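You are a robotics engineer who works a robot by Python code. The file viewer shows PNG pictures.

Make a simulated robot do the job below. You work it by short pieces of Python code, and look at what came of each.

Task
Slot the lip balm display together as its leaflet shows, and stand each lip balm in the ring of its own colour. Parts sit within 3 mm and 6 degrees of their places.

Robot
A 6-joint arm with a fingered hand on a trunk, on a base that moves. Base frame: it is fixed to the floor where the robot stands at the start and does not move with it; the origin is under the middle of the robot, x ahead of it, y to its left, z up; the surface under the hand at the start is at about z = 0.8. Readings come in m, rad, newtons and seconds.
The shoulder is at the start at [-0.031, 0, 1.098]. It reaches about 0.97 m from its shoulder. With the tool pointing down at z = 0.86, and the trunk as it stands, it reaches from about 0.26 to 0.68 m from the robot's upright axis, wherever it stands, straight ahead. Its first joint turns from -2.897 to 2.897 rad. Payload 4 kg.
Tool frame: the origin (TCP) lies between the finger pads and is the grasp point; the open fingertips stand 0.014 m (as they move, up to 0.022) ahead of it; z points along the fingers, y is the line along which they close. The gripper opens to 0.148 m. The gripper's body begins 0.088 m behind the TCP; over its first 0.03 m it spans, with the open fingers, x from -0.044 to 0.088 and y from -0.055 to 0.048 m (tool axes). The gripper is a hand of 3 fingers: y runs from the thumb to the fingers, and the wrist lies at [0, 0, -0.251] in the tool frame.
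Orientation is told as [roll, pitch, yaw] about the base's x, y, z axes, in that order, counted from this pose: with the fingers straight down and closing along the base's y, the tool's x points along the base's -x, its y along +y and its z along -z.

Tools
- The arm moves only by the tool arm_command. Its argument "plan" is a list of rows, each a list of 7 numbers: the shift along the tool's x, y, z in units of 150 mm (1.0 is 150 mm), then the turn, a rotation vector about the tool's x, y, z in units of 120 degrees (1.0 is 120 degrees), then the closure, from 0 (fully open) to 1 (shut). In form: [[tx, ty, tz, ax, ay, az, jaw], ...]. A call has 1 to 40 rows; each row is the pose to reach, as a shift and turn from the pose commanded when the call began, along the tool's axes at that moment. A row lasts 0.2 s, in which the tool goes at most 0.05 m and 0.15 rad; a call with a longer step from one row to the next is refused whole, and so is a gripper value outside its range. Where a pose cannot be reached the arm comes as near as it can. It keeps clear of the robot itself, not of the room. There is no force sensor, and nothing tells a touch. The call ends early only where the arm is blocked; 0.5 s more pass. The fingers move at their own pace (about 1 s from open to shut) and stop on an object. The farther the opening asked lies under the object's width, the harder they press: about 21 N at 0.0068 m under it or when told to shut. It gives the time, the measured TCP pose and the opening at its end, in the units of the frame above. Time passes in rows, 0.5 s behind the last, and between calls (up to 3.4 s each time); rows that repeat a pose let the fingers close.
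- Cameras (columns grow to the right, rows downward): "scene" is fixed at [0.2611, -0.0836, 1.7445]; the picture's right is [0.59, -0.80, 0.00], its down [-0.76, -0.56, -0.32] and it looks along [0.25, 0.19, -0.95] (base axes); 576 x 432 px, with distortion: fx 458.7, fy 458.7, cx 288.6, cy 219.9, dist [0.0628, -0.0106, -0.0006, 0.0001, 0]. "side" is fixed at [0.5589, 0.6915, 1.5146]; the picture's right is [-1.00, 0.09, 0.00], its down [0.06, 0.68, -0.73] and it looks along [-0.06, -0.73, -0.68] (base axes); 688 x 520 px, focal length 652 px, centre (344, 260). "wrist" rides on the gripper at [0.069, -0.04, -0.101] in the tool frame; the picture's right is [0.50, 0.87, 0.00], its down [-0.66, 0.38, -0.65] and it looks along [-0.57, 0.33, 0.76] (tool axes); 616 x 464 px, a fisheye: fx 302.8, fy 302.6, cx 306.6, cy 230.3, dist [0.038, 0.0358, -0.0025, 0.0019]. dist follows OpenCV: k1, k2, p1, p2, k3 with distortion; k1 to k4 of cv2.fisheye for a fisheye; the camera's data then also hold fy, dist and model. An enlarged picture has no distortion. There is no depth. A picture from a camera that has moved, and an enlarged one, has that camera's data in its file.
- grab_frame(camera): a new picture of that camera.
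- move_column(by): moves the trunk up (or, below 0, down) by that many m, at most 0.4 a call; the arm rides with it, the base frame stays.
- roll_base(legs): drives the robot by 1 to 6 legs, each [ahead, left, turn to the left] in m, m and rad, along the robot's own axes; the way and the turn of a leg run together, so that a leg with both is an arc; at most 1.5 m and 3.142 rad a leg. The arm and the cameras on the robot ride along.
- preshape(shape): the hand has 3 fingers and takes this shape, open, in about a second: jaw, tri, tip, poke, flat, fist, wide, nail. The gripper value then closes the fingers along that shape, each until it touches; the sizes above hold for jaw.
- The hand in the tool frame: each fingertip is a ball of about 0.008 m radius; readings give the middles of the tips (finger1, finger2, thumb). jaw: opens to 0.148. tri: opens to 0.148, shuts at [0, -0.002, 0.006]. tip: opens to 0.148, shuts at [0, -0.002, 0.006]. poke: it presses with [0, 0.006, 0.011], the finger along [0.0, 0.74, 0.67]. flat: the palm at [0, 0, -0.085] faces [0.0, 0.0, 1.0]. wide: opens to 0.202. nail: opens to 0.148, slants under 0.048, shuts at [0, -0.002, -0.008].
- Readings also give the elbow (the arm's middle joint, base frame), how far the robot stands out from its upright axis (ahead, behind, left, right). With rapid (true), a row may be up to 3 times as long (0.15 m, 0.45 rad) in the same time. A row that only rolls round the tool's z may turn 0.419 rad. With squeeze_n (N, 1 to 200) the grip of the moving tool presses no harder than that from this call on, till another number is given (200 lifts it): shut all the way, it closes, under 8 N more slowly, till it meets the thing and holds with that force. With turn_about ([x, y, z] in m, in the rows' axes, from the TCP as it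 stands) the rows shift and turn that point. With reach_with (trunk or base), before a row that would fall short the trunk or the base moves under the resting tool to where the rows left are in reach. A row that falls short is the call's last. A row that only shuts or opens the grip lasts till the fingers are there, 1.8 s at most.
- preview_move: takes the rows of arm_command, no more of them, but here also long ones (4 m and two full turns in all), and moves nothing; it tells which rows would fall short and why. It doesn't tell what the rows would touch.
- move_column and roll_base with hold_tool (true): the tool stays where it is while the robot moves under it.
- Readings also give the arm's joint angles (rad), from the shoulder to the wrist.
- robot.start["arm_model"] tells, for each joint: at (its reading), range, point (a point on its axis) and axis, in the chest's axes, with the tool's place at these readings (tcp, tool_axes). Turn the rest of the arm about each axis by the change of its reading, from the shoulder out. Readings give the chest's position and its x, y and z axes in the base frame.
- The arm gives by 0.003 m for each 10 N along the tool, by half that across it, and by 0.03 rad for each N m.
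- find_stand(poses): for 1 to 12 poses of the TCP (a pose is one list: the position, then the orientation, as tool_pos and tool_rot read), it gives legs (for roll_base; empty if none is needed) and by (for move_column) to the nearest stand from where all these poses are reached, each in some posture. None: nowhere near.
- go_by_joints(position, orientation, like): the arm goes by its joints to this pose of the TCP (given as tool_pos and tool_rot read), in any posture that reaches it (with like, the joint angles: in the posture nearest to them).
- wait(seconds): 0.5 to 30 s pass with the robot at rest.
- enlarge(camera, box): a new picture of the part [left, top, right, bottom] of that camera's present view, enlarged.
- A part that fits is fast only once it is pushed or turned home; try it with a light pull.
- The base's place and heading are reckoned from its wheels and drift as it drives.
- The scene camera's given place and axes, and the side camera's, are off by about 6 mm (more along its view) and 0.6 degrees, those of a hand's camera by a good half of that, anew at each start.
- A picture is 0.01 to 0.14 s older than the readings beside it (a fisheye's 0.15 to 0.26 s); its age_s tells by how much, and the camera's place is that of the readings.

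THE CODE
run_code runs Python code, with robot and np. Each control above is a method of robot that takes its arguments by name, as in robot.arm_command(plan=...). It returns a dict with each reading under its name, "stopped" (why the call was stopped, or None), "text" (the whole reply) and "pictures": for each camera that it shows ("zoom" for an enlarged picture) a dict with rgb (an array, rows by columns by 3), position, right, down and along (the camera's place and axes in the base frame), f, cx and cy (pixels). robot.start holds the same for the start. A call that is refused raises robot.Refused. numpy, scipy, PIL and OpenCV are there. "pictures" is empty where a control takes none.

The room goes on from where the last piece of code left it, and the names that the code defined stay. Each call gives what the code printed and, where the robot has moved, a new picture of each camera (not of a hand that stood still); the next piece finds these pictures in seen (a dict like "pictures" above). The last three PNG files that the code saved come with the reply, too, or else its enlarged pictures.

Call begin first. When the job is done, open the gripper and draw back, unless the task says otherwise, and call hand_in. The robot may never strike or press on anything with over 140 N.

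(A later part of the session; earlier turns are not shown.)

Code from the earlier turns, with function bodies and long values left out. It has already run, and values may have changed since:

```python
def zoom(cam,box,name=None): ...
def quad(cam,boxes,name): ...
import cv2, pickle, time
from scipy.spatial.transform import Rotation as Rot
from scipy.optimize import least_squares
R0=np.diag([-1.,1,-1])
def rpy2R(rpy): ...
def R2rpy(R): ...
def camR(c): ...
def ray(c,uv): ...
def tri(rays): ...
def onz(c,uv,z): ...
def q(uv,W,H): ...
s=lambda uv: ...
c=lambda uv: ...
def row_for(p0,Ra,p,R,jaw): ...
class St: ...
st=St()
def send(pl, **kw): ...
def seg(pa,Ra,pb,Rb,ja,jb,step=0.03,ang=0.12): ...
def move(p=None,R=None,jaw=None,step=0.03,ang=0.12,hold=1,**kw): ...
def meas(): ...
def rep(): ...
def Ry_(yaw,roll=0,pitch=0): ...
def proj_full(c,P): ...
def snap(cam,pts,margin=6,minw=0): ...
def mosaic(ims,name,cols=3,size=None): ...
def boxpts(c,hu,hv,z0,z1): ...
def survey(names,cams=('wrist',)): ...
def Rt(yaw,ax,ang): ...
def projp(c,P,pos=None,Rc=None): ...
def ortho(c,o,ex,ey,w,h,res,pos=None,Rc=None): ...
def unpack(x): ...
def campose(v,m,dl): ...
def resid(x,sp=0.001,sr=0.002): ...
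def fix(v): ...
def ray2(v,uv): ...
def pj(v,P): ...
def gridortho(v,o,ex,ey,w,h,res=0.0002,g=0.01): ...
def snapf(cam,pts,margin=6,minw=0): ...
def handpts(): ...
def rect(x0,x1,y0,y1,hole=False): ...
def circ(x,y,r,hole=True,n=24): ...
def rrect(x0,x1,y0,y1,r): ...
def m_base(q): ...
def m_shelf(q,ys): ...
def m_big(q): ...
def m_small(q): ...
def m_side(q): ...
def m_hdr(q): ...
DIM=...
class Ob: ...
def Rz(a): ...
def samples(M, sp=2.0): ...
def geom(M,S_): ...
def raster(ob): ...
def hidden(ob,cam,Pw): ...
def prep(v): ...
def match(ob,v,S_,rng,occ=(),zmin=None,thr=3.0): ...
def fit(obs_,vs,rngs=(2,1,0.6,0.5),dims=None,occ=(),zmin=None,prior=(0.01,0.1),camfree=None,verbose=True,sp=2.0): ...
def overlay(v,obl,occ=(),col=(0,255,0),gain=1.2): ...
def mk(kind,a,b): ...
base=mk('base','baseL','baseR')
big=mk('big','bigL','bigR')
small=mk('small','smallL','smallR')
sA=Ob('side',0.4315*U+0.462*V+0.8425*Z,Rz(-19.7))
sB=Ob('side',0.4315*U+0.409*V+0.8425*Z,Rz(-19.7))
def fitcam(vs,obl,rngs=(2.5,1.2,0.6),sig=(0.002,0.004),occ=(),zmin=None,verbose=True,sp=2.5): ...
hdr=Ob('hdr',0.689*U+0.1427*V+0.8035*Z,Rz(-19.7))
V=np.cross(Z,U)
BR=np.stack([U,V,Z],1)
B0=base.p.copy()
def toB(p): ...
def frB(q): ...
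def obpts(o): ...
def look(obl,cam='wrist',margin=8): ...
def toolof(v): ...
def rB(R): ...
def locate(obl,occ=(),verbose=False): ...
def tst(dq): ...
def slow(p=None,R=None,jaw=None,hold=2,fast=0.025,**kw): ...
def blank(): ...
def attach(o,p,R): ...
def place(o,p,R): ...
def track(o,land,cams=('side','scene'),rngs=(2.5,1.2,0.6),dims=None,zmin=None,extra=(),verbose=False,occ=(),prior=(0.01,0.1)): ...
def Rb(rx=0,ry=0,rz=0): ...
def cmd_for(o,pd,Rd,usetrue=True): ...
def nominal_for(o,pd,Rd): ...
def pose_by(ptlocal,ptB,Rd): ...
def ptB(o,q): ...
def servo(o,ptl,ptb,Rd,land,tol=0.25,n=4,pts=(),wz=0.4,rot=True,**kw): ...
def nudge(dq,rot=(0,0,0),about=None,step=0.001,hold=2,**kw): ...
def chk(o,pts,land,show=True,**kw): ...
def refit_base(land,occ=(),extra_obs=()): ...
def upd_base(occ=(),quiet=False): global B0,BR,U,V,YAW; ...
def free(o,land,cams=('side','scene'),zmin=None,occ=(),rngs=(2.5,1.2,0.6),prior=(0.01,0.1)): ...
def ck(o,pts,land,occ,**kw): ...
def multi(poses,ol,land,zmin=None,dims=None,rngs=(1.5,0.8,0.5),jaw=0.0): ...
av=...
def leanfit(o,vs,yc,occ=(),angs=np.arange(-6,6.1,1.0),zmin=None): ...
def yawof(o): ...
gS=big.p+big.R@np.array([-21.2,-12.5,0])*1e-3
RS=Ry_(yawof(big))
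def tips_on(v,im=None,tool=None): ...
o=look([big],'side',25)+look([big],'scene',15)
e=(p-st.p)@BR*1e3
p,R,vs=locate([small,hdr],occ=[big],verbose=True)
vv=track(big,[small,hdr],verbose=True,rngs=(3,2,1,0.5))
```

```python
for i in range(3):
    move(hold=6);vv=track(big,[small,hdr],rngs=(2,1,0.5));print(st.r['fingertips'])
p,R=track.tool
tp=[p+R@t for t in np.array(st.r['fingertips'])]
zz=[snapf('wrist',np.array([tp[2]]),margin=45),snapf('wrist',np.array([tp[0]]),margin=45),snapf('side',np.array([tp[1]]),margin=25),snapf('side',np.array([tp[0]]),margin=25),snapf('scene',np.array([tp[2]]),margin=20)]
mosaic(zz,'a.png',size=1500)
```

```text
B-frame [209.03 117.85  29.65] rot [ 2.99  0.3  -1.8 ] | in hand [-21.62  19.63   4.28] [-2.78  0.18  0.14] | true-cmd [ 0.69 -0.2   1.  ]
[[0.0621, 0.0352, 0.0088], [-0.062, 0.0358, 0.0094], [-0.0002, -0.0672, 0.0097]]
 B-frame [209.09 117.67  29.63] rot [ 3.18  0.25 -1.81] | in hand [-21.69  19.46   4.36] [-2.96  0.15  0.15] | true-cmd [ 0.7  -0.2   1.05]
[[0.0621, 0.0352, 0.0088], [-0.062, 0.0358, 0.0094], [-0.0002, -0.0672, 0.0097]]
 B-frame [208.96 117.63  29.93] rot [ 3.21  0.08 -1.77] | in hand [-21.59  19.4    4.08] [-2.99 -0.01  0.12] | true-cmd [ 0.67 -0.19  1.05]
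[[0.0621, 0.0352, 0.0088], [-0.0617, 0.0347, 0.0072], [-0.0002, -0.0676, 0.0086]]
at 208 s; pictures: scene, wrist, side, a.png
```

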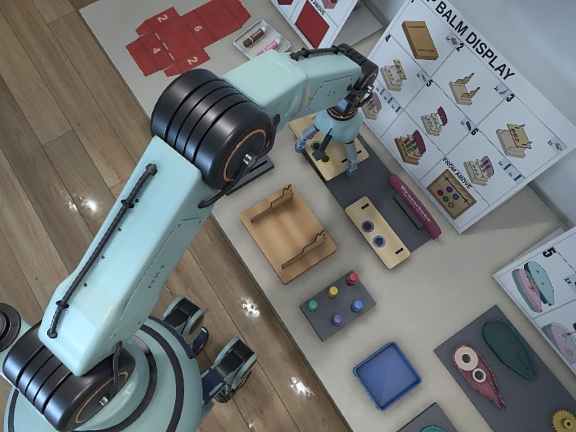

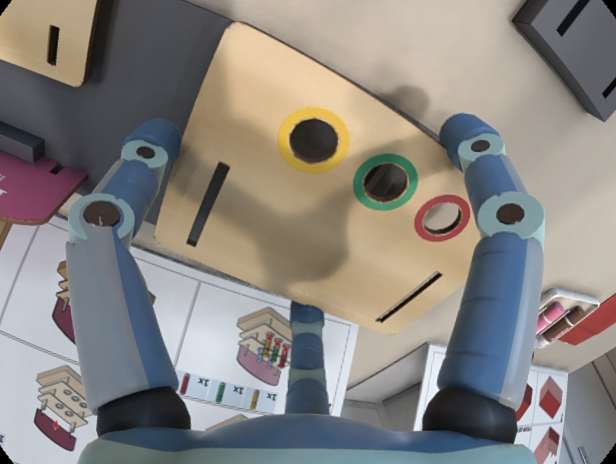

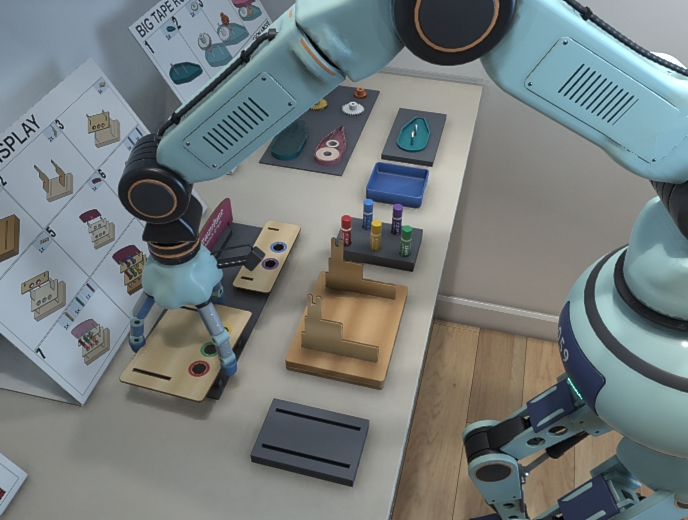

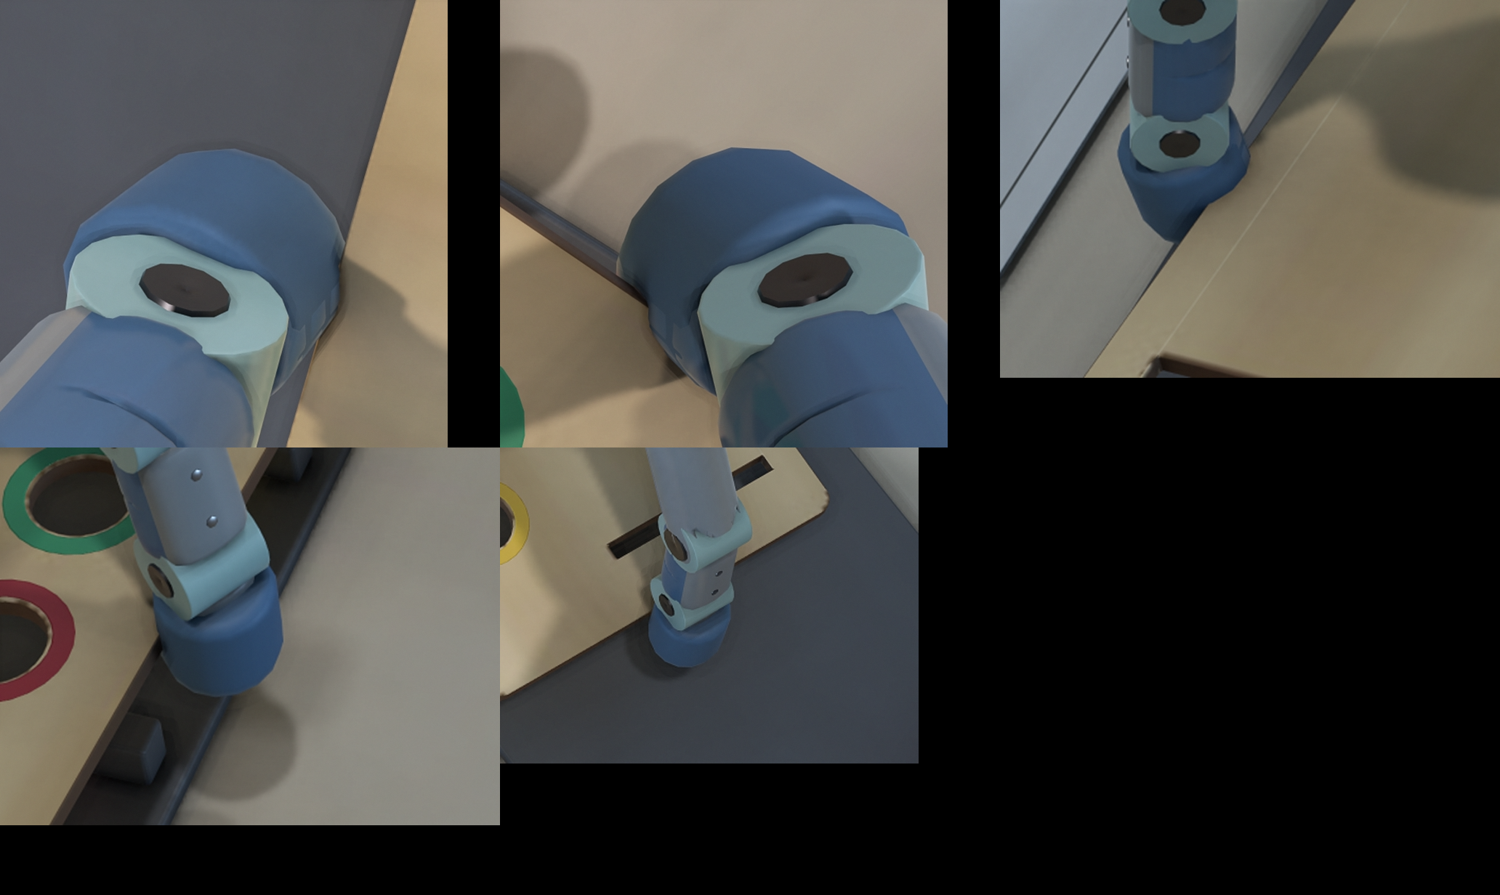

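```python
LS=[9,60,-4];RSl=[9,-60,-4]
DIM['big']['sp']=59.95
pd,Rd=pose_by(LS,[34.5,52.6,96.4+9],Rb(-3,0,0.1))
pc,Rc=nominal_for(big,pd,Rd)
move([st.p[0],st.p[1],pc[2]+0.02],step=0.012,hold=0)
move(pc+[0,0,0.02],Rc,step=0.015,hold=0);slow(pc);rep()
upd_base([big,sA,sB])
vv=track(big,[base,small,hdr,sA,sB],verbose=True,rngs=(3,2,1,0.5));print(ptB(big,LS),ptB(big,RSl))
mosaic([overlay(v,[big,base,sA,sB]) for v in vv+track.land[:3]],'a.png',size=1500)
```

```text
t 215.8 cmd [0.487  0.0567 0.9374] [ -5.9903   0.0168 -19.2646] err mm [ 1.  -0.   0.6] deg [ 0.19  0.1  -0.04] gap 0.1355 chestz 1.1023
 base moved [ 0.02 -0.01  0.  ] yaw 0.01 total [ 0.4 -0.1 -0. ]
 cam wrist n 506 med 0.089 inl 0.75 dp [ 0.51 -1.02 -0.03] dr [ 0.1  -0.08  0.02]
fit n 1369 of 1797 med mm 0.086 inl 0.82
   big p=[514.4   66.14 931.48] rpy=[ -3.     0.19 -19.28]
 B-frame [ 26.78  -8.05 112.71] rot [-3.    0.18  0.19] | in hand [-21.55  18.66   4.26] [-2.86  0.01 -0.1 ] | true-cmd [ 1.21 -0.14  0.29]
[ 35.56  51.68 105.54] [ 35.97 -68.14 111.83]
at 216 s; pictures: scene, wrist, side, a.png
```

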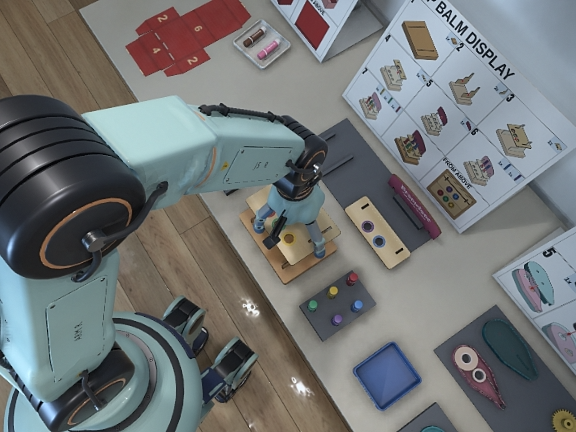

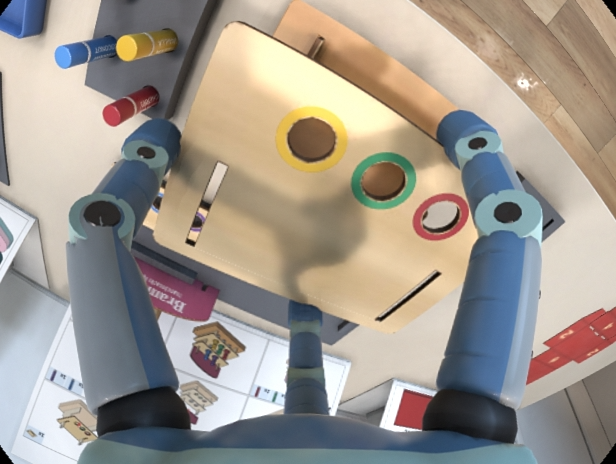

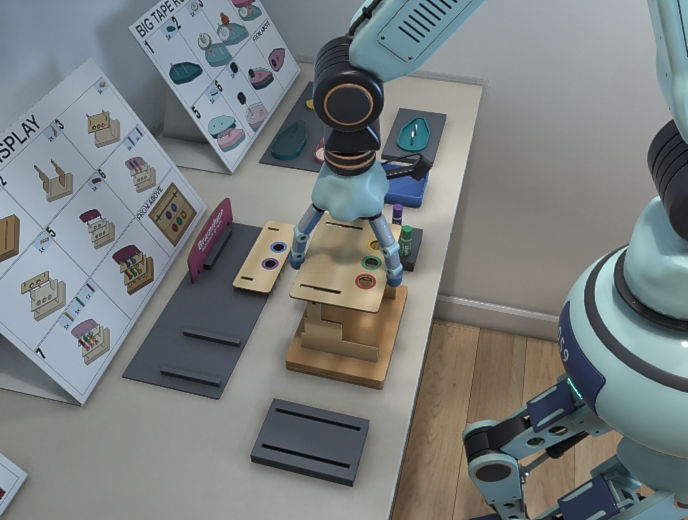

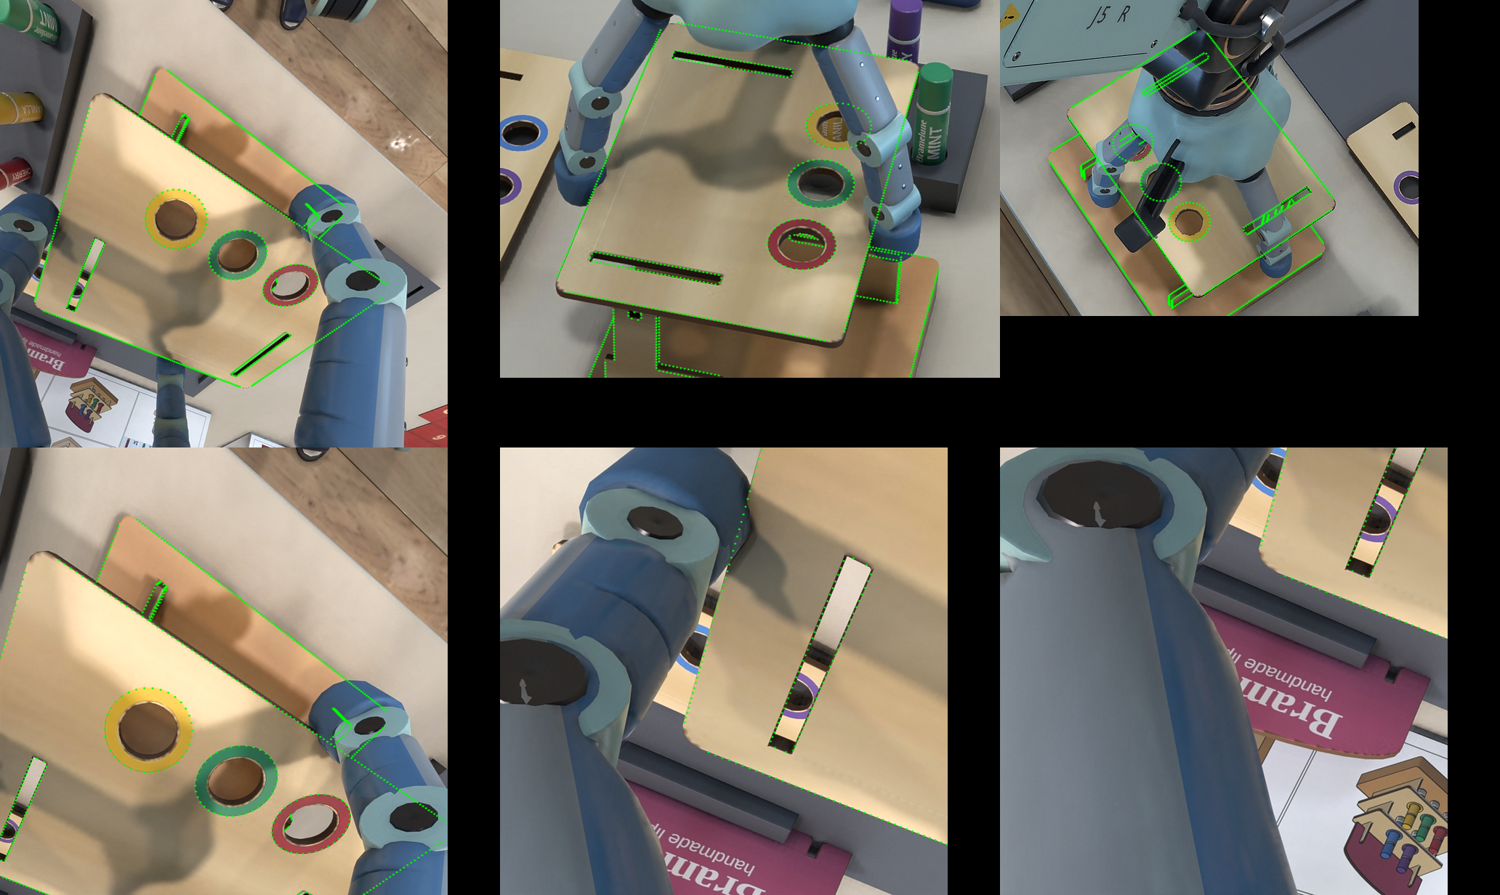

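```python
import copy
def jfit(ol,land,wv,fv,rngs=(2,1,0.5),zmin=None,occ=(),sig=(0.0012,0.002),priors=None,sp=2.5,wland=1.0):
    """objects ol and the wrist pose free; land fixed"""
    p0_,R0_=wv[0]['pos'].copy(),wv[0]['Rc'].copy();init=[(o.p.copy(),o.R.copy()) for o in ol];everyone=list(ol)+list(land)+list(occ)
    priors=priors or [(0.01,0.1)]*len(ol)
    for rng in rngs:
        ms=[]
        for i,o in enumerate(list(ol)+list(land)):
            S_=samples(o.model(),sp)
            for v in wv+(fv if i<len(ol) else []):
                mm=match(o,v,S_,rng,tuple(x for x in everyone if x is not o),B0[2]+0.0005 if o.kind=='side' else zmin)
                if mm and len(mm['uv'])>3: mm['i']=i;mm['P']=geom(o.model(),mm['S'])[0];ms.append(mm)
        pc,Rc=wv[0]['pos'],wv[0]['Rc']
        def f(x):
            pos=pc+x[:3]*1e-3;RR=Rot.from_rotvec(x[3:6]*1e-2).as_matrix()@Rc
            ps=[(o.p+x[6+6*i:9+6*i]*1e-3,Rot.from_rotvec(x[9+6*i:12+6*i]*1e-2).as_matrix()@o.R) for i,o in enumerate(ol)]+[(o.p,o.R) for o in land]
            r=[]
            for mm in ms:
                v=mm['v'];p,R=ps[mm['i']];a,b=(pos,RR) if v['cam']=='wrist' else (v['pos'],v['Rc'])
                r.append(((projp(v,mm['P']@R.T+p,a,b)-mm['uv'])*mm['n']).sum(1)/mm['ppm']/(0.3*max(rng,0.5)))
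            r.append(np.repeat(np.r_[(pos-p0_)/sig[0],Rot.from_matrix(RR@R0_.T).as_rotvec()/sig[1]]/3,27))
            for (p,R),(pi,Ri),pr in zip(ps,init,priors): r.append(np.repeat(np.r_[(p-pi)@BR/pr[0],Rot.from_matrix(R@Ri.T).as_rotvec()@BR/pr[1]]/3,27))
            return np.concatenate(r)
        so=least_squares(f,np.zeros(6+6*len(ol)),loss='cauchy',max_nfev=15);x=so.x
        for v in wv: v['pos']=pc+x[:3]*1e-3;v['Rc']=Rot.from_rotvec(x[3:6]*1e-2).as_matrix()@Rc
        for i,o in enumerate(ol): o.p=o.p+x[6+6*i:9+6*i]*1e-3;o.R=Rot.from_rotvec(x[9+6*i:12+6*i]*1e-2).as_matrix()@o.R
    k=0;stat={}
    for mm in ms:
        n=len(mm['uv']);stat.setdefault((mm['v']['cam'][:2],mm['i']),[]).extend(np.abs(so.fun[k:k+n])*0.3*max(rng,0.5));k+=n
    return ' '.join('%s%d:%d/%.2f'%(k[0],k[1],len(e),np.median(e)) for k,e in stat.items())
def track2(o,land,pts=(),also=(),extra=(),rngs=(2.5,1.2,0.6),show=True,occ=(),lookland=None):
    vo=look([o]+list(extra));vs=look(land[:2] if lookland is None else lookland);pt,Rt_=toolof(vo[0]);place(o,pt,Rt_)
    fo=look([o]+list(also),'side')+look([o],'scene')
    pri=[(0.01,0.1)]+[(np.array([.001,.003,.0003]),np.array([.08,.003,.005]))]*len(also)
    s_=jfit([o]+list(also),[x for x in land if x not in also],vo+vs,fo,rngs=rngs,occ=occ,priors=pri)
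    pt,Rt_=toolof(vo[0]);attach(o,pt,Rt_);track.tool=(pt,Rt_);track.vs=vo+fo
    print(' B',np.round(toB(o.p),2),'rot',rB(o.R@BR.T),'| hand',np.round(o.hp*1e3,2),np.round(np.rad2deg(Rot.from_matrix(o.hR@o.h0.T).as_rotvec()),2),'| true-cmd',np.round(toB(pt)-toB(st.p),2),'|',s_)
    if pts: print('   pts',*[ptB(o,q) for q in pts])
    for x in also: print('   side',np.round(toB(x.p),2),rB(x.R@BR.T),'top',ptB(x,[35,0,70]))
    if show: mosaic([overlay(v,[o]+list(land)+[a for a in also if a not in land]) for v in (vo+fo)[:6]],'a.png',size=1500)
    return vo+fo
LAND=[base,hdr,sA,sB]
vv=track2(big,LAND,[LS,RSl])
b2=copy.deepcopy(big);fit(b2,[v for v in vv if v['cam']!='wrist'],rngs=(1,0.6),occ=[sA,sB]);print('fixed only',ptB(b2,LS),ptB(b2,RSl))
a2=copy.deepcopy(sA);fit(a2,[v for v in av if v['cam']!='wrist'],rngs=(1,0.6),occ=[sB,base],zmin=B0[2]+.0005);print('fixed only A',ptB(a2,[35,0,70]))
a2=copy.deepcopy(sA);fit(a2,[v for v in av if v['cam']=='wrist'],rngs=(1,0.6),occ=[sB,base],zmin=B0[2]+.0005);print('wrist only A',ptB(a2,[35,0,70]))
a2=copy.deepcopy(sB);fit(a2,[v for v in av if v['cam']!='wrist'],rngs=(1,0.6),occ=[sA,base],zmin=B0[2]+.0005);print('fixed only B',ptB(a2,[35,0,70]))
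a2=copy.deepcopy(sB);fit(a2,[v for v in av if v['cam']=='wrist'],rngs=(1,0.6),occ=[sA,base],zmin=B0[2]+.0005);print('wrist only B',ptB(a2,[35,0,70]))
```

```text
B [ 26.72  -7.98 112.5 ] rot [-3.07  0.27  0.19] | hand [-21.51  18.43   4.17] [-2.93  0.13 -0.08] | true-cmd [ 1.2   0.15 -0.01] | wr0:491/0.05 si0:246/0.10 sc0:180/0.12 wr1:142/0.06 wr2:154/0.17 wr3:8/0.24 wr4:40/0.39
   pts [ 35.49  51.74 105.24] [ 35.9  -68.07 111.68]
fit n 494 of 823 med mm 0.091 inl 0.90
   big p=[514.37  66.21 931.14] rpy=[ -3.04   0.41 -19.22]
fixed only [ 35.42  51.74 105.12] [ 35.98 -68.07 111.49]
fit n 440 of 444 med mm 0.123 inl 0.76
   side p=[510.5  136.94 845.17] rpy=[  4.36   0.03 -19.23]
fixed only A [34.57 52.23 96.18]
fit n 496 of 588 med mm 0.160 inl 0.64
   side p=[510.25 137.03 845.23] rpy=[  3.93   0.22 -19.18]
wrist only A [34.53 52.79 96.17]
fit n 407 of 411 med mm 0.109 inl 0.81
   side p=[471.17  25.85 845.21] rpy=[  0.23  -0.03 -19.55]
fixed only B [ 34.41 -60.77  96.46]
fit n 563 of 570 med mm 0.156 inl 0.65
   side p=[471.29  26.02 845.78] rpy=[ -0.12  -0.03 -19.82]
wrist only B [ 34.47 -60.31  97.03]
at 216 s; pictures: a.png
```

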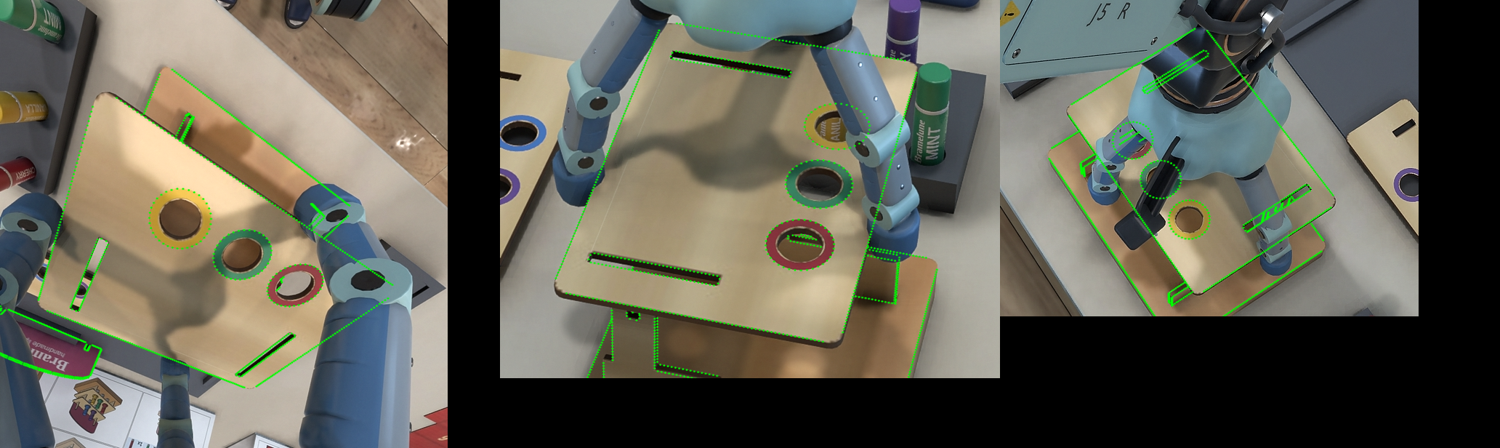

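```python
def servo2(o,ptl,ptb,Rd,land,tol=0.25,n=4,pts=(),w=(0.5,1,0.4),gain=0.8,**kw):
    for i in range(n):
        if i==0:
            pd,_=pose_by(ptl,ptb,Rd);pc,Rc=cmd_for(o,pd,Rd);slow(pc,Rc,hold=2)
        else: nudge(-e*gain)
        vv=track2(o,land,(ptl,)+tuple(pts),rngs=(2,1,0.5),**kw);e=ptB(o,ptl)-ptb
        if np.abs(e*w).max()<tol: break
    return e
e=servo2(big,LS,np.array([34.5,52.35,98.0]),Rb(-3,0,0.15),LAND,pts=[RSl],w=(0.1,1,0.3))
nudge([0,-e[1]*0.6,-4.5-e[2]])
zl=np.array([frB([x,y,z]) for x in(15,55) for y in(45,65) for z in(90,102)]);zr=np.array([frB([x,y,z]) for x in(15,55) for y in(-72,-52) for z in(90,106)])
vv=track2(big,LAND,[LS,RSl],also=[sA],extra=[zl,zr])
```

```text
B [ 24.69  -7.15 105.89] rot [-3.14  0.01 -0.04] | hand [-21.82  19.03   4.11] [-3.1   0.34  0.15] | true-cmd [-0.1  -0.21  0.78] | wr0:512/0.05 si0:241/0.09 sc0:168/0.13 wr1:53/0.23 wr2:147/0.14 wr3:12/0.25 wr4:36/0.23
   pts [33.73 52.52 98.6 ] [ 33.64 -67.28 105.18]
 B [ 24.41  -7.11 100.38] rot [-2.99 -0.28  0.12] | hand [-21.71  19.24   3.91] [-3.25  0.07 -0.01] | true-cmd [-0.27 -0.29  0.18] | wr0:625/0.06 si0:350/0.08 sc0:149/0.13 wr1:21/0.16 si1:177/0.16 sc1:15/0.08 wr2:60/0.21 wr3:140/0.15 wr4:36/0.26
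   pts [33.31 52.62 93.28] [ 33.54 -67.21  99.57]
   side [-0.48 57.92 26.89] [ 5.18 -0.02  0.74] top [34.54 52.05 96.63]
at 219 s; pictures: scene, wrist, side, a.png
```

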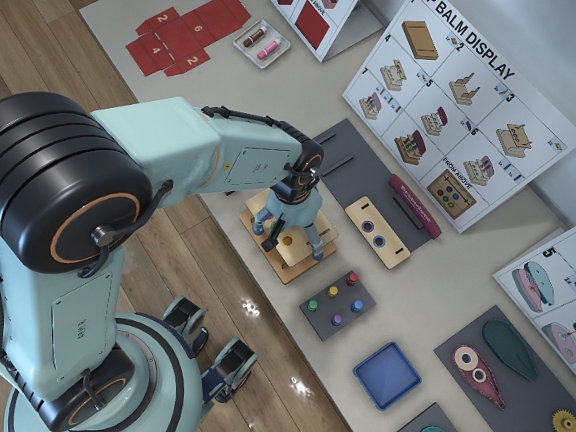

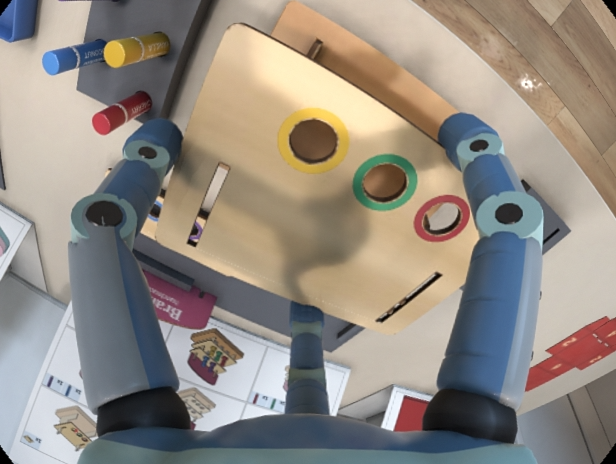

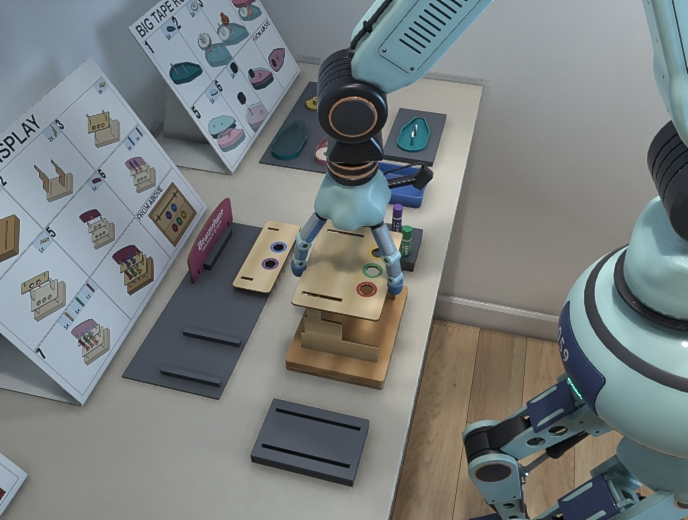

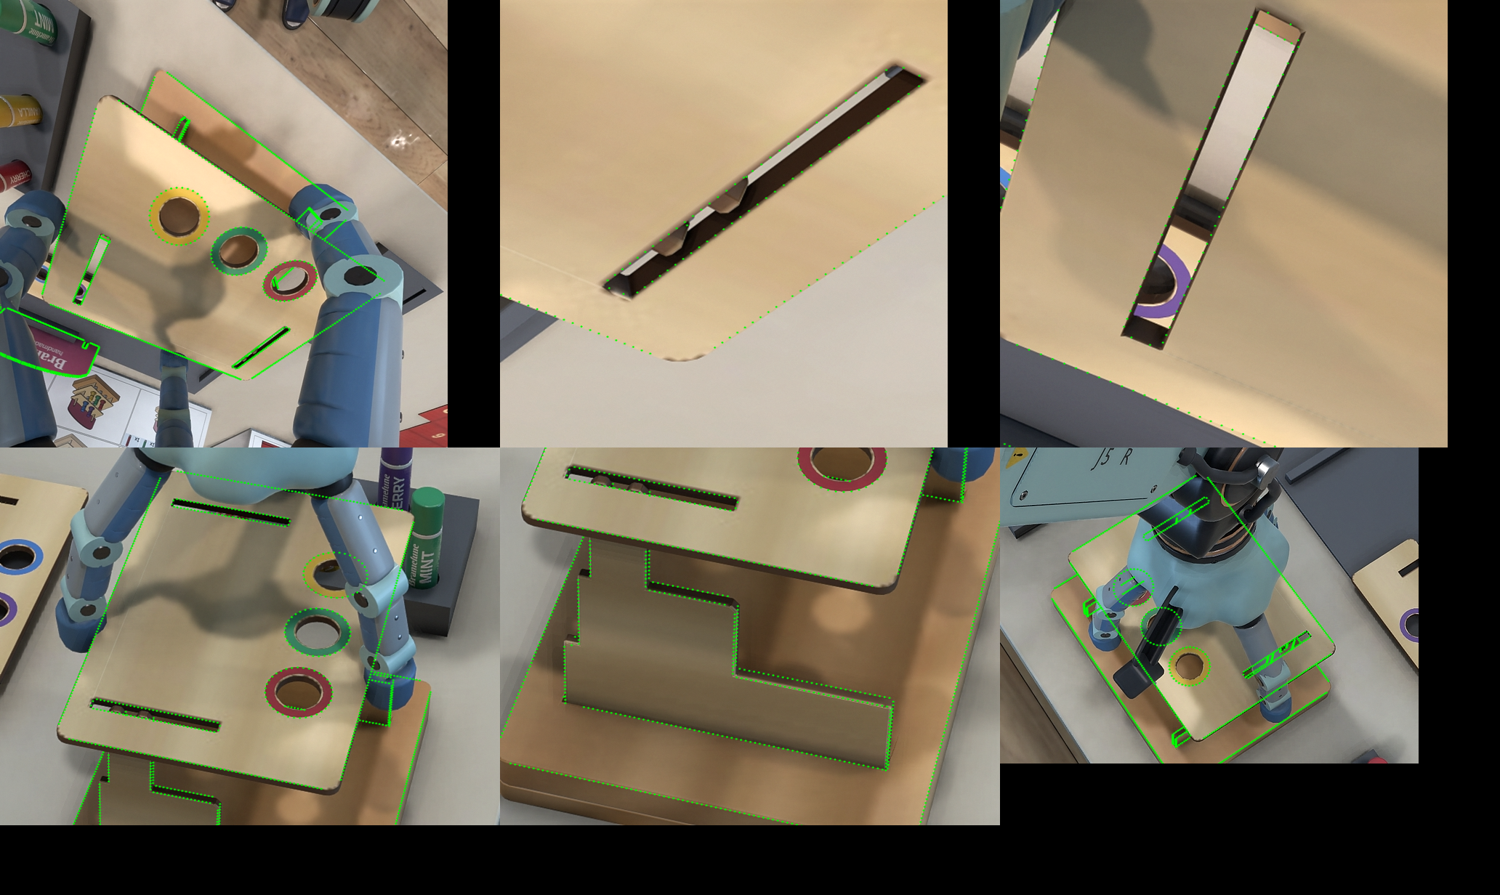

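```python
def setlean(o,yc,ytop):
    a=np.rad2deg(np.arcsin((yc-ytop)/102.2));o.p,o.R=pose_by([0,0,-32.5],[-0.55,yc,-6.0],Rb(a,0,0))
nudge([0.5,6.5,-0.7])
setlean(sA,60.2,59.1)
vv=track2(big,[base,hdr,sB],[LS,RSl],occ=[sA],extra=[zl+V*0.007,zr+V*0.003])
mosaic([vv[1],vv[2],overlay(vv[2],[big,sB]),overlay(vv[3],[big,sA,sB,base])],'a.png',cols=2,size=1300)
```

```text
B [ 25.12  -0.56 100.15] rot [-3.47 -0.14 -0.05] | hand [-21.91  19.36   3.87] [-3.14  0.13  0.12] | true-cmd [-0.26 -0.32  0.78] | wr0:639/0.05 si0:247/0.09 sc0:161/0.17 wr1:155/0.04 wr2:130/0.18 wr3:90/0.24
   pts [34.18 59.09 92.54] [ 34.08 -60.7   99.82]
at 221 s; pictures: scene, wrist, side, a.png
```

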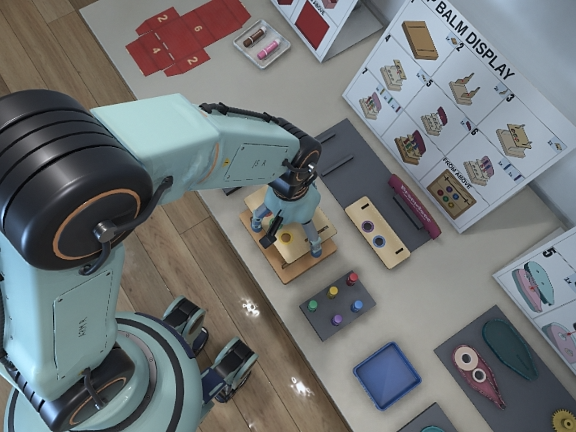

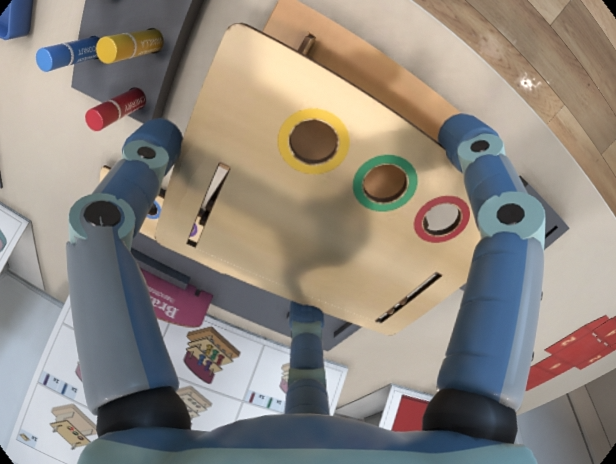

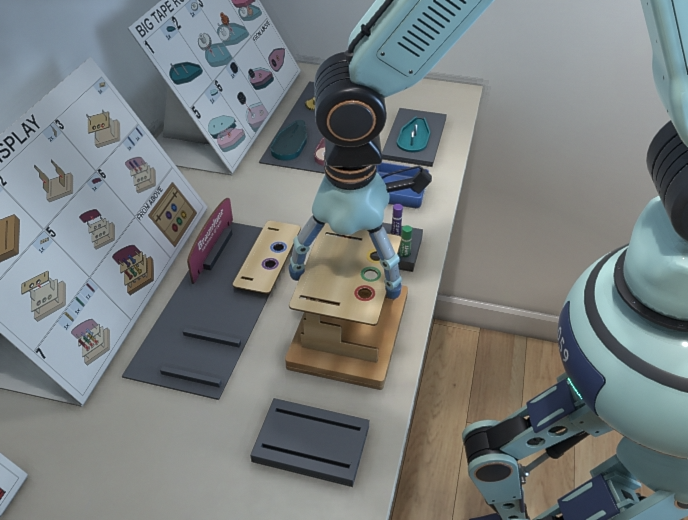

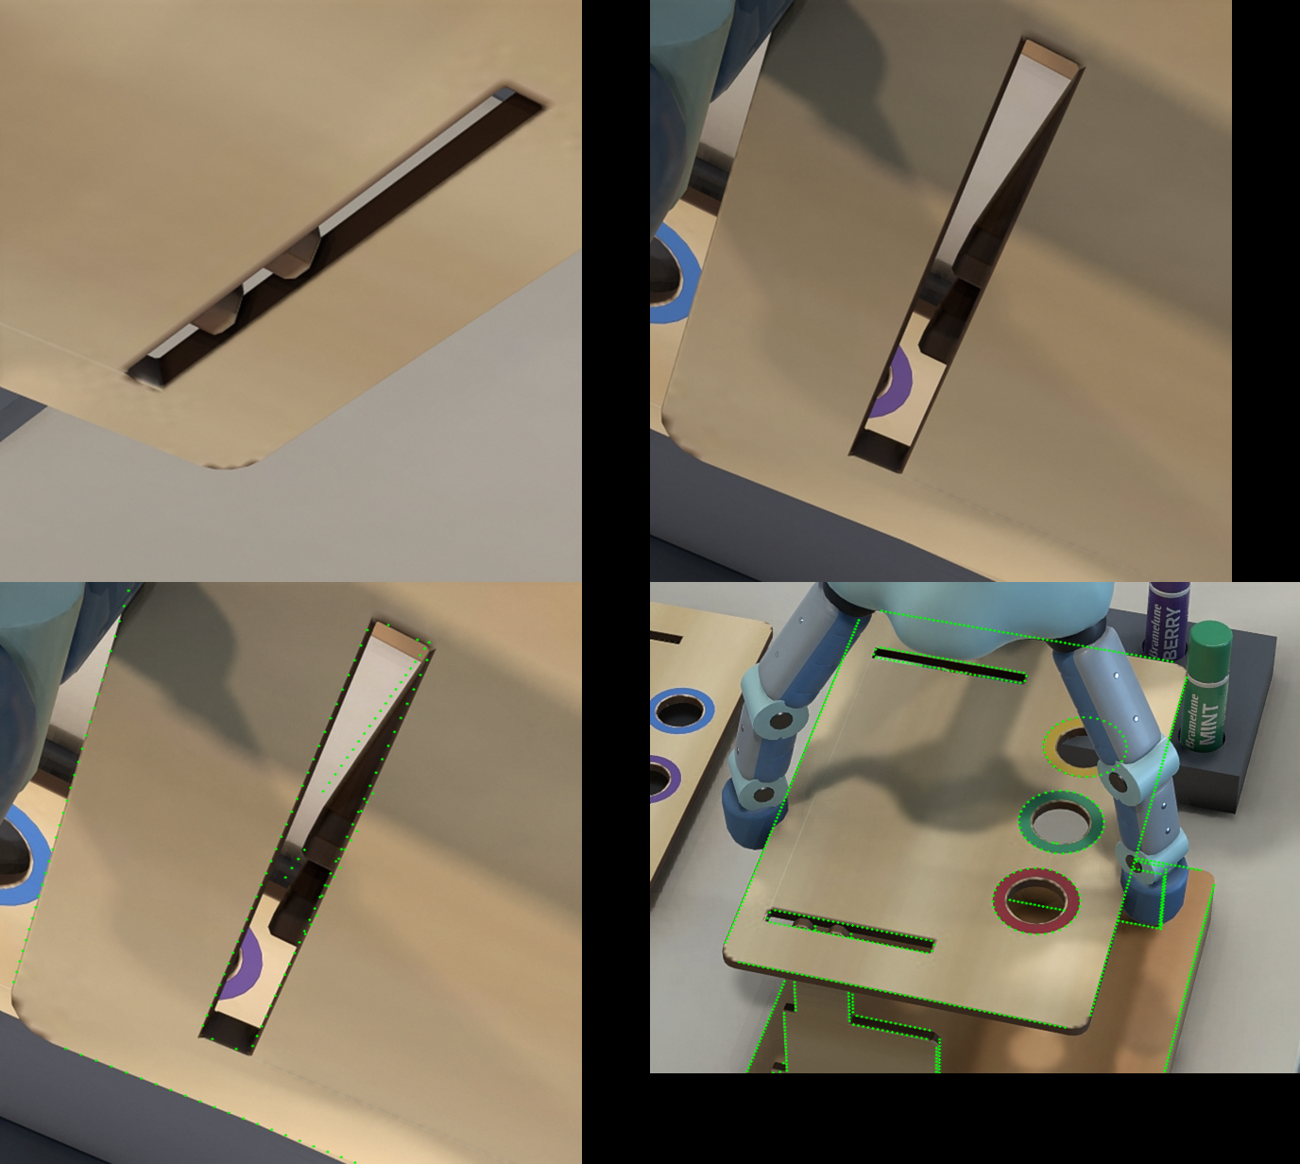

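```python
upd_base([big,sA,sB])
setlean(sB,-60.3,-59.4)
vv=track2(big,[base,hdr],[LS,RSl],also=[sB],occ=[sA],extra=[zl+V*0.007,zr+V*0.003],rngs=(1.2,0.8,0.5),show=False)
sc=snapf('scene',zr+V*0.003,minw=96)
mosaic([overlay(vv[0],[big,sB,base]),overlay(vv[2],[big,sB]),overlay(vv[4],[big,sA,sB,base]),overlay(sc,[big,sB,base])],'a.png',cols=2,size=1400)
```

```text
base moved [-0.    0.04 -0.  ] yaw 0.01 total [ 0.4 -0.1 -0. ]
 B [25.16 -0.53 99.96] rot [-3.22 -0.11 -0.04] | hand [-21.91  19.37   3.9 ] [-3.19  0.16  0.07] | true-cmd [-0.23 -0.25  0.56] | wr0:640/0.07 si0:409/0.10 sc0:168/0.15 wr1:83/0.05 sc1:24/0.14 wr2:162/0.07 wr3:130/0.35
   pts [34.21 59.16 92.6 ] [ 34.12 -60.68  99.36]
   side [ -0.38 -59.95  26.38] [-0.15  0.07 -0.1 ] top [ 34.71 -59.83  96.34]
at 221 s; pictures: a.png
```

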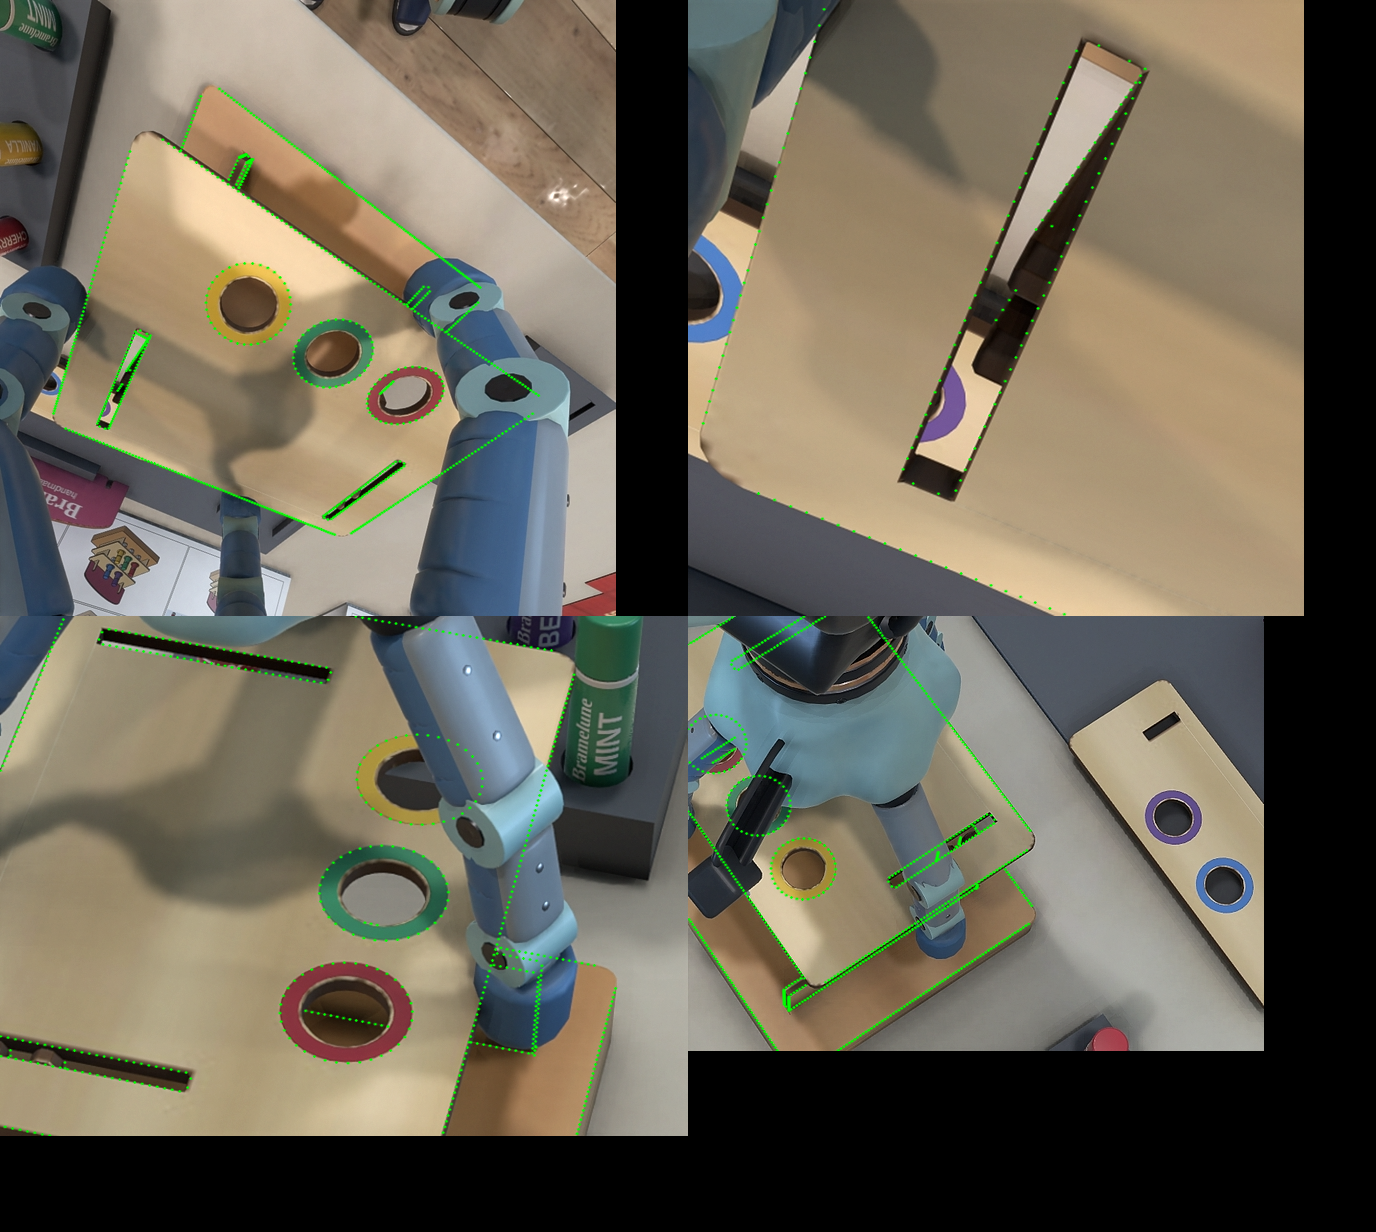

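```python
nudge([0,0.8,0],rot=(0.7,0,0),about=big.p+big.R@(np.array(LS)*1e-3),step=0.0007)
vv=track2(big,[base,hdr],[LS,RSl],also=[sB],occ=[sA],extra=[zl+V*0.007,zr+V*0.003],rngs=(1.2,0.8,0.5),show=False);z1=vv[2]
nudge([0,0,-1],rot=(1.6,0,0),about=big.p+big.R@(np.array(LS)*1e-3),step=0.0007)
vv=track2(big,[base,hdr],[LS,RSl],also=[sB],occ=[sA],extra=[zl+V*0.007,zr+V*0.003],rngs=(1.2,0.8,0.5),show=False)
mosaic([z1,vv[2],vv[1],vv[3]],'a.png',cols=2,size=1300)
```

```text
B [25.49 -0.21 99.99] rot [-2.25 -0.17  0.03] | hand [-21.9   19.25   3.8 ] [-3.06  0.17  0.07] | true-cmd [ 0.13 -0.61  1.05] | wr0:644/0.06 si0:419/0.08 sc0:161/0.16 wr1:124/0.19 sc1:24/0.17 wr2:153/0.05 wr3:128/0.17
   pts [34.47 59.61 93.65] [ 34.53 -60.33  98.38]
   side [ -0.11 -59.72  26.26] [ 0.64 -0.03 -0.13] top [ 34.86 -60.58  96.27]
 B [25.29  0.08 96.72] rot [-0.79 -0.16  0.03] | hand [-21.88  19.31   3.86] [-2.87  0.05  0.03] | true-cmd [-0.06 -0.25  0.53] | wr0:629/0.06 si0:424/0.06 sc0:131/0.11 wr1:236/0.23 si1:16/0.05 sc1:24/0.03 wr2:168/0.05 wr3:123/0.16
   pts [34.26 60.05 91.91] [ 34.33 -59.98  93.57]
   side [ -0.46 -60.26  26.53] [ 0.01  0.05 -0.31] top [ 34.6  -60.46  96.5 ]
at 224 s; pictures: scene, wrist, side, a.png
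```

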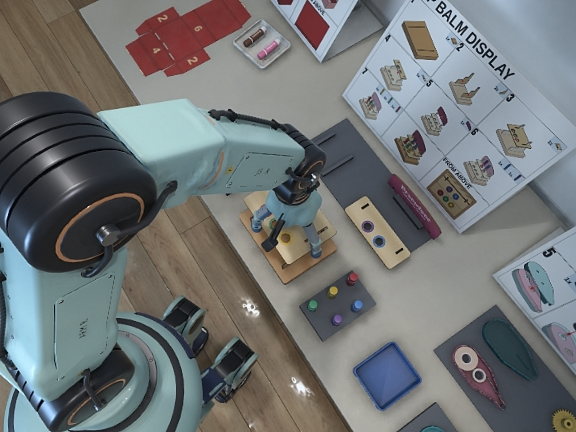

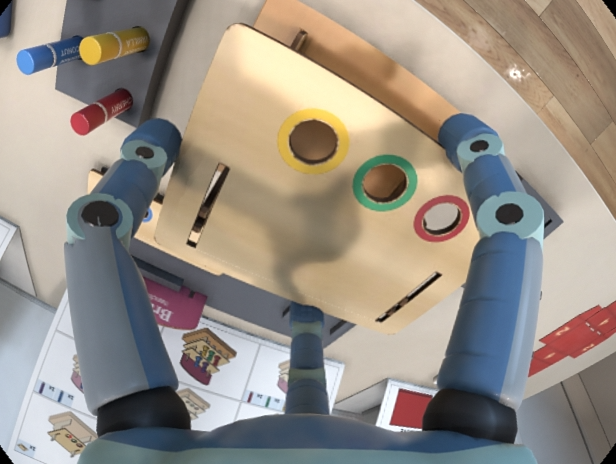

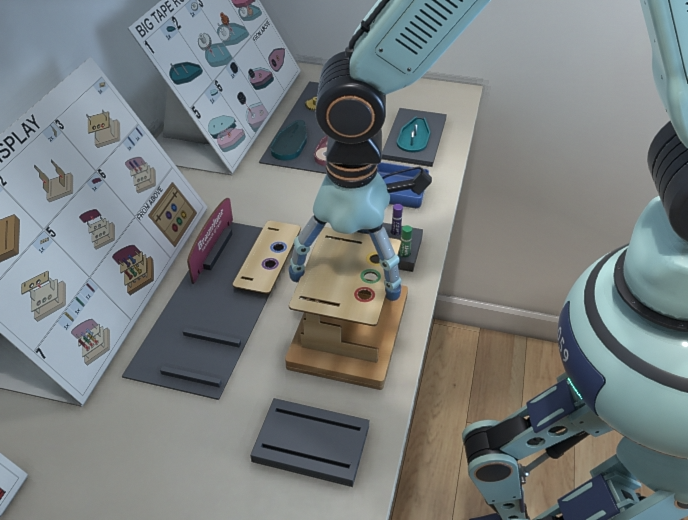

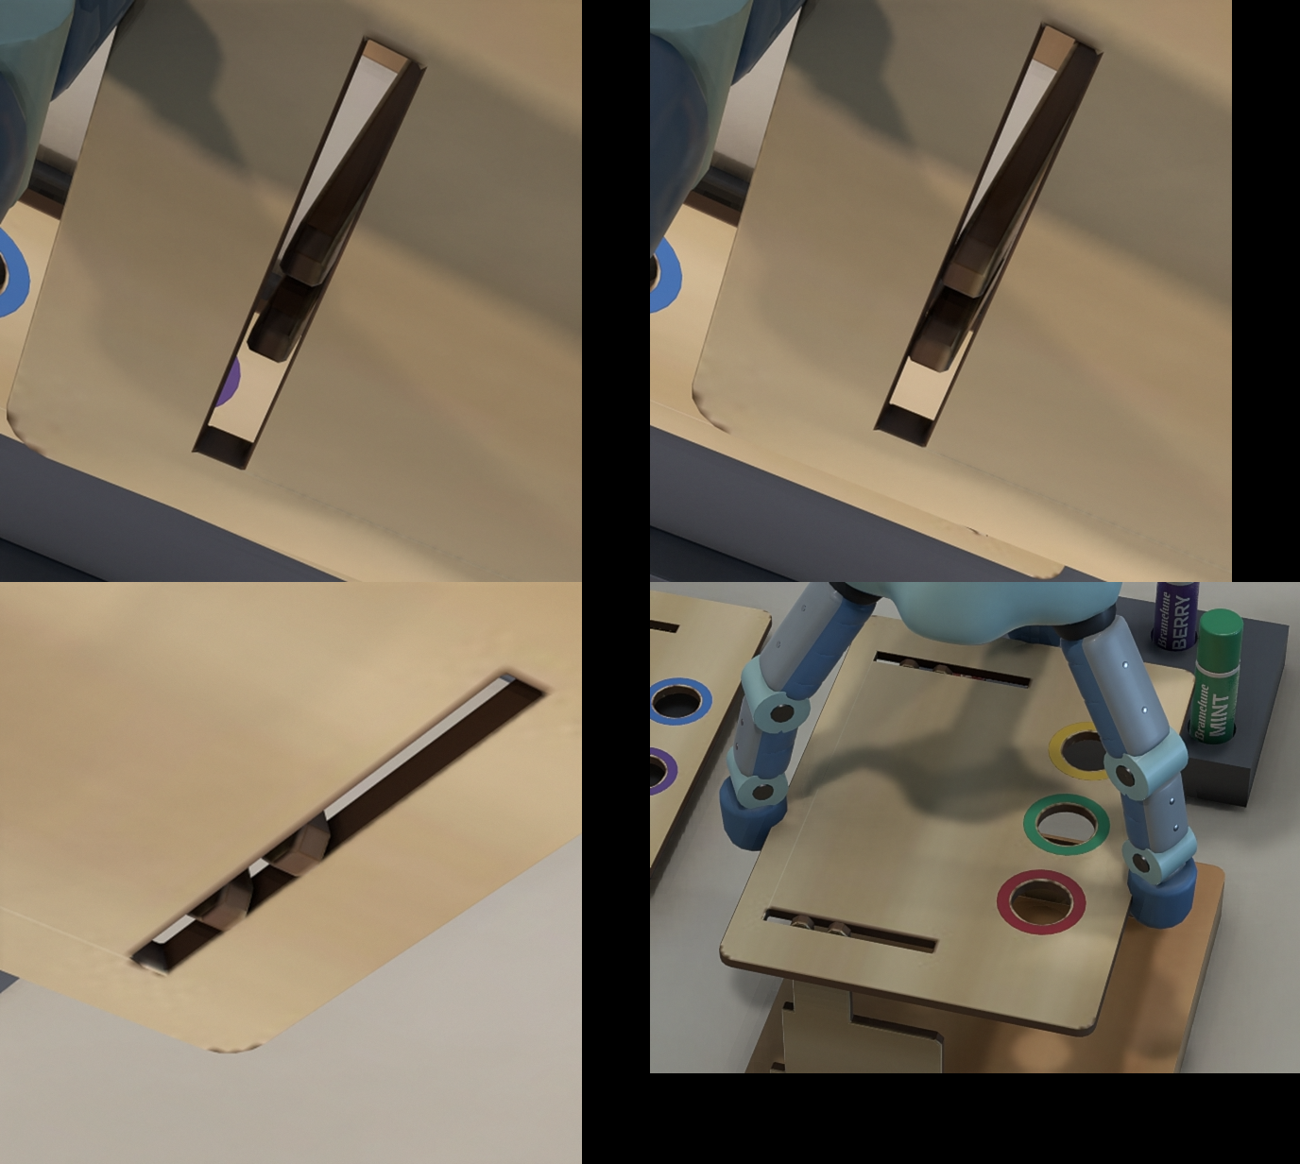

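```python
setlean(sA,60.2,60.0);setlean(sB,-60.2,-60.2)
nudge([-1.2,0,-10],rot=(0.75,0.1,0),about=big.p,step=0.0015)
vv=track2(big,LAND,[LS,RSl],show=False)
q_=toB(big.p);nudge([22.7-q_[0],-q_[1]*0.7,-12],step=0.002)
vv=track2(big,LAND,[LS,RSl],show=False)
q_=toB(big.p);nudge([(22.7-q_[0])*0.8,-q_[1]*0.7,63-q_[2]],rot=-rB(big.R@BR.T)*0.7,about=big.p,step=0.0015)
upd_base([big,sA,sB],True)
vv=track2(big,LAND,[LS,RSl])
```

```text
B [24.47  0.37 86.45] rot [-0.38 -0.47 -0.14] | hand [-21.94  19.41   3.93] [-2.78 -0.01  0.1 ] | true-cmd [ 0.21 -0.    0.28] | wr0:539/0.05 si0:232/0.12 sc0:118/0.10 wr1:38/0.30 wr2:117/0.16 wr3:29/0.33 wr4:212/0.33
   pts [33.64 60.34 82.12] [ 33.36 -59.7   82.92]
 B [22.28 -0.62 75.06] rot [-0.    0.01 -0.03] | hand [-21.8   18.11   4.04] [-2.9   0.03  0.01] | true-cmd [-0.03  0.54  1.02] | wr0:540/0.06 si0:236/0.11 sc0:110/0.14 wr1:46/0.16 wr2:124/0.13 wr3:61/0.28 wr4:198/0.24
   pts [31.3  59.4  71.05] [ 31.25 -60.65  71.07]
 B [22.7   0.15 62.39] rot [ 0.28 -0.02  0.14] | hand [-21.92  19.48   4.  ] [-3.11  0.04 -0.08] | true-cmd [-0.06 -0.56  0.4 ] | wr0:550/0.07 si0:232/0.12 sc0:117/0.09 wr1:41/0.28 wr2:130/0.16 wr3:97/0.21 wr4:255/0.21
   pts [31.54 60.21 58.68] [ 31.85 -59.84  58.1 ]
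at 230 s; pictures: scene, wrist, side, a.png
```

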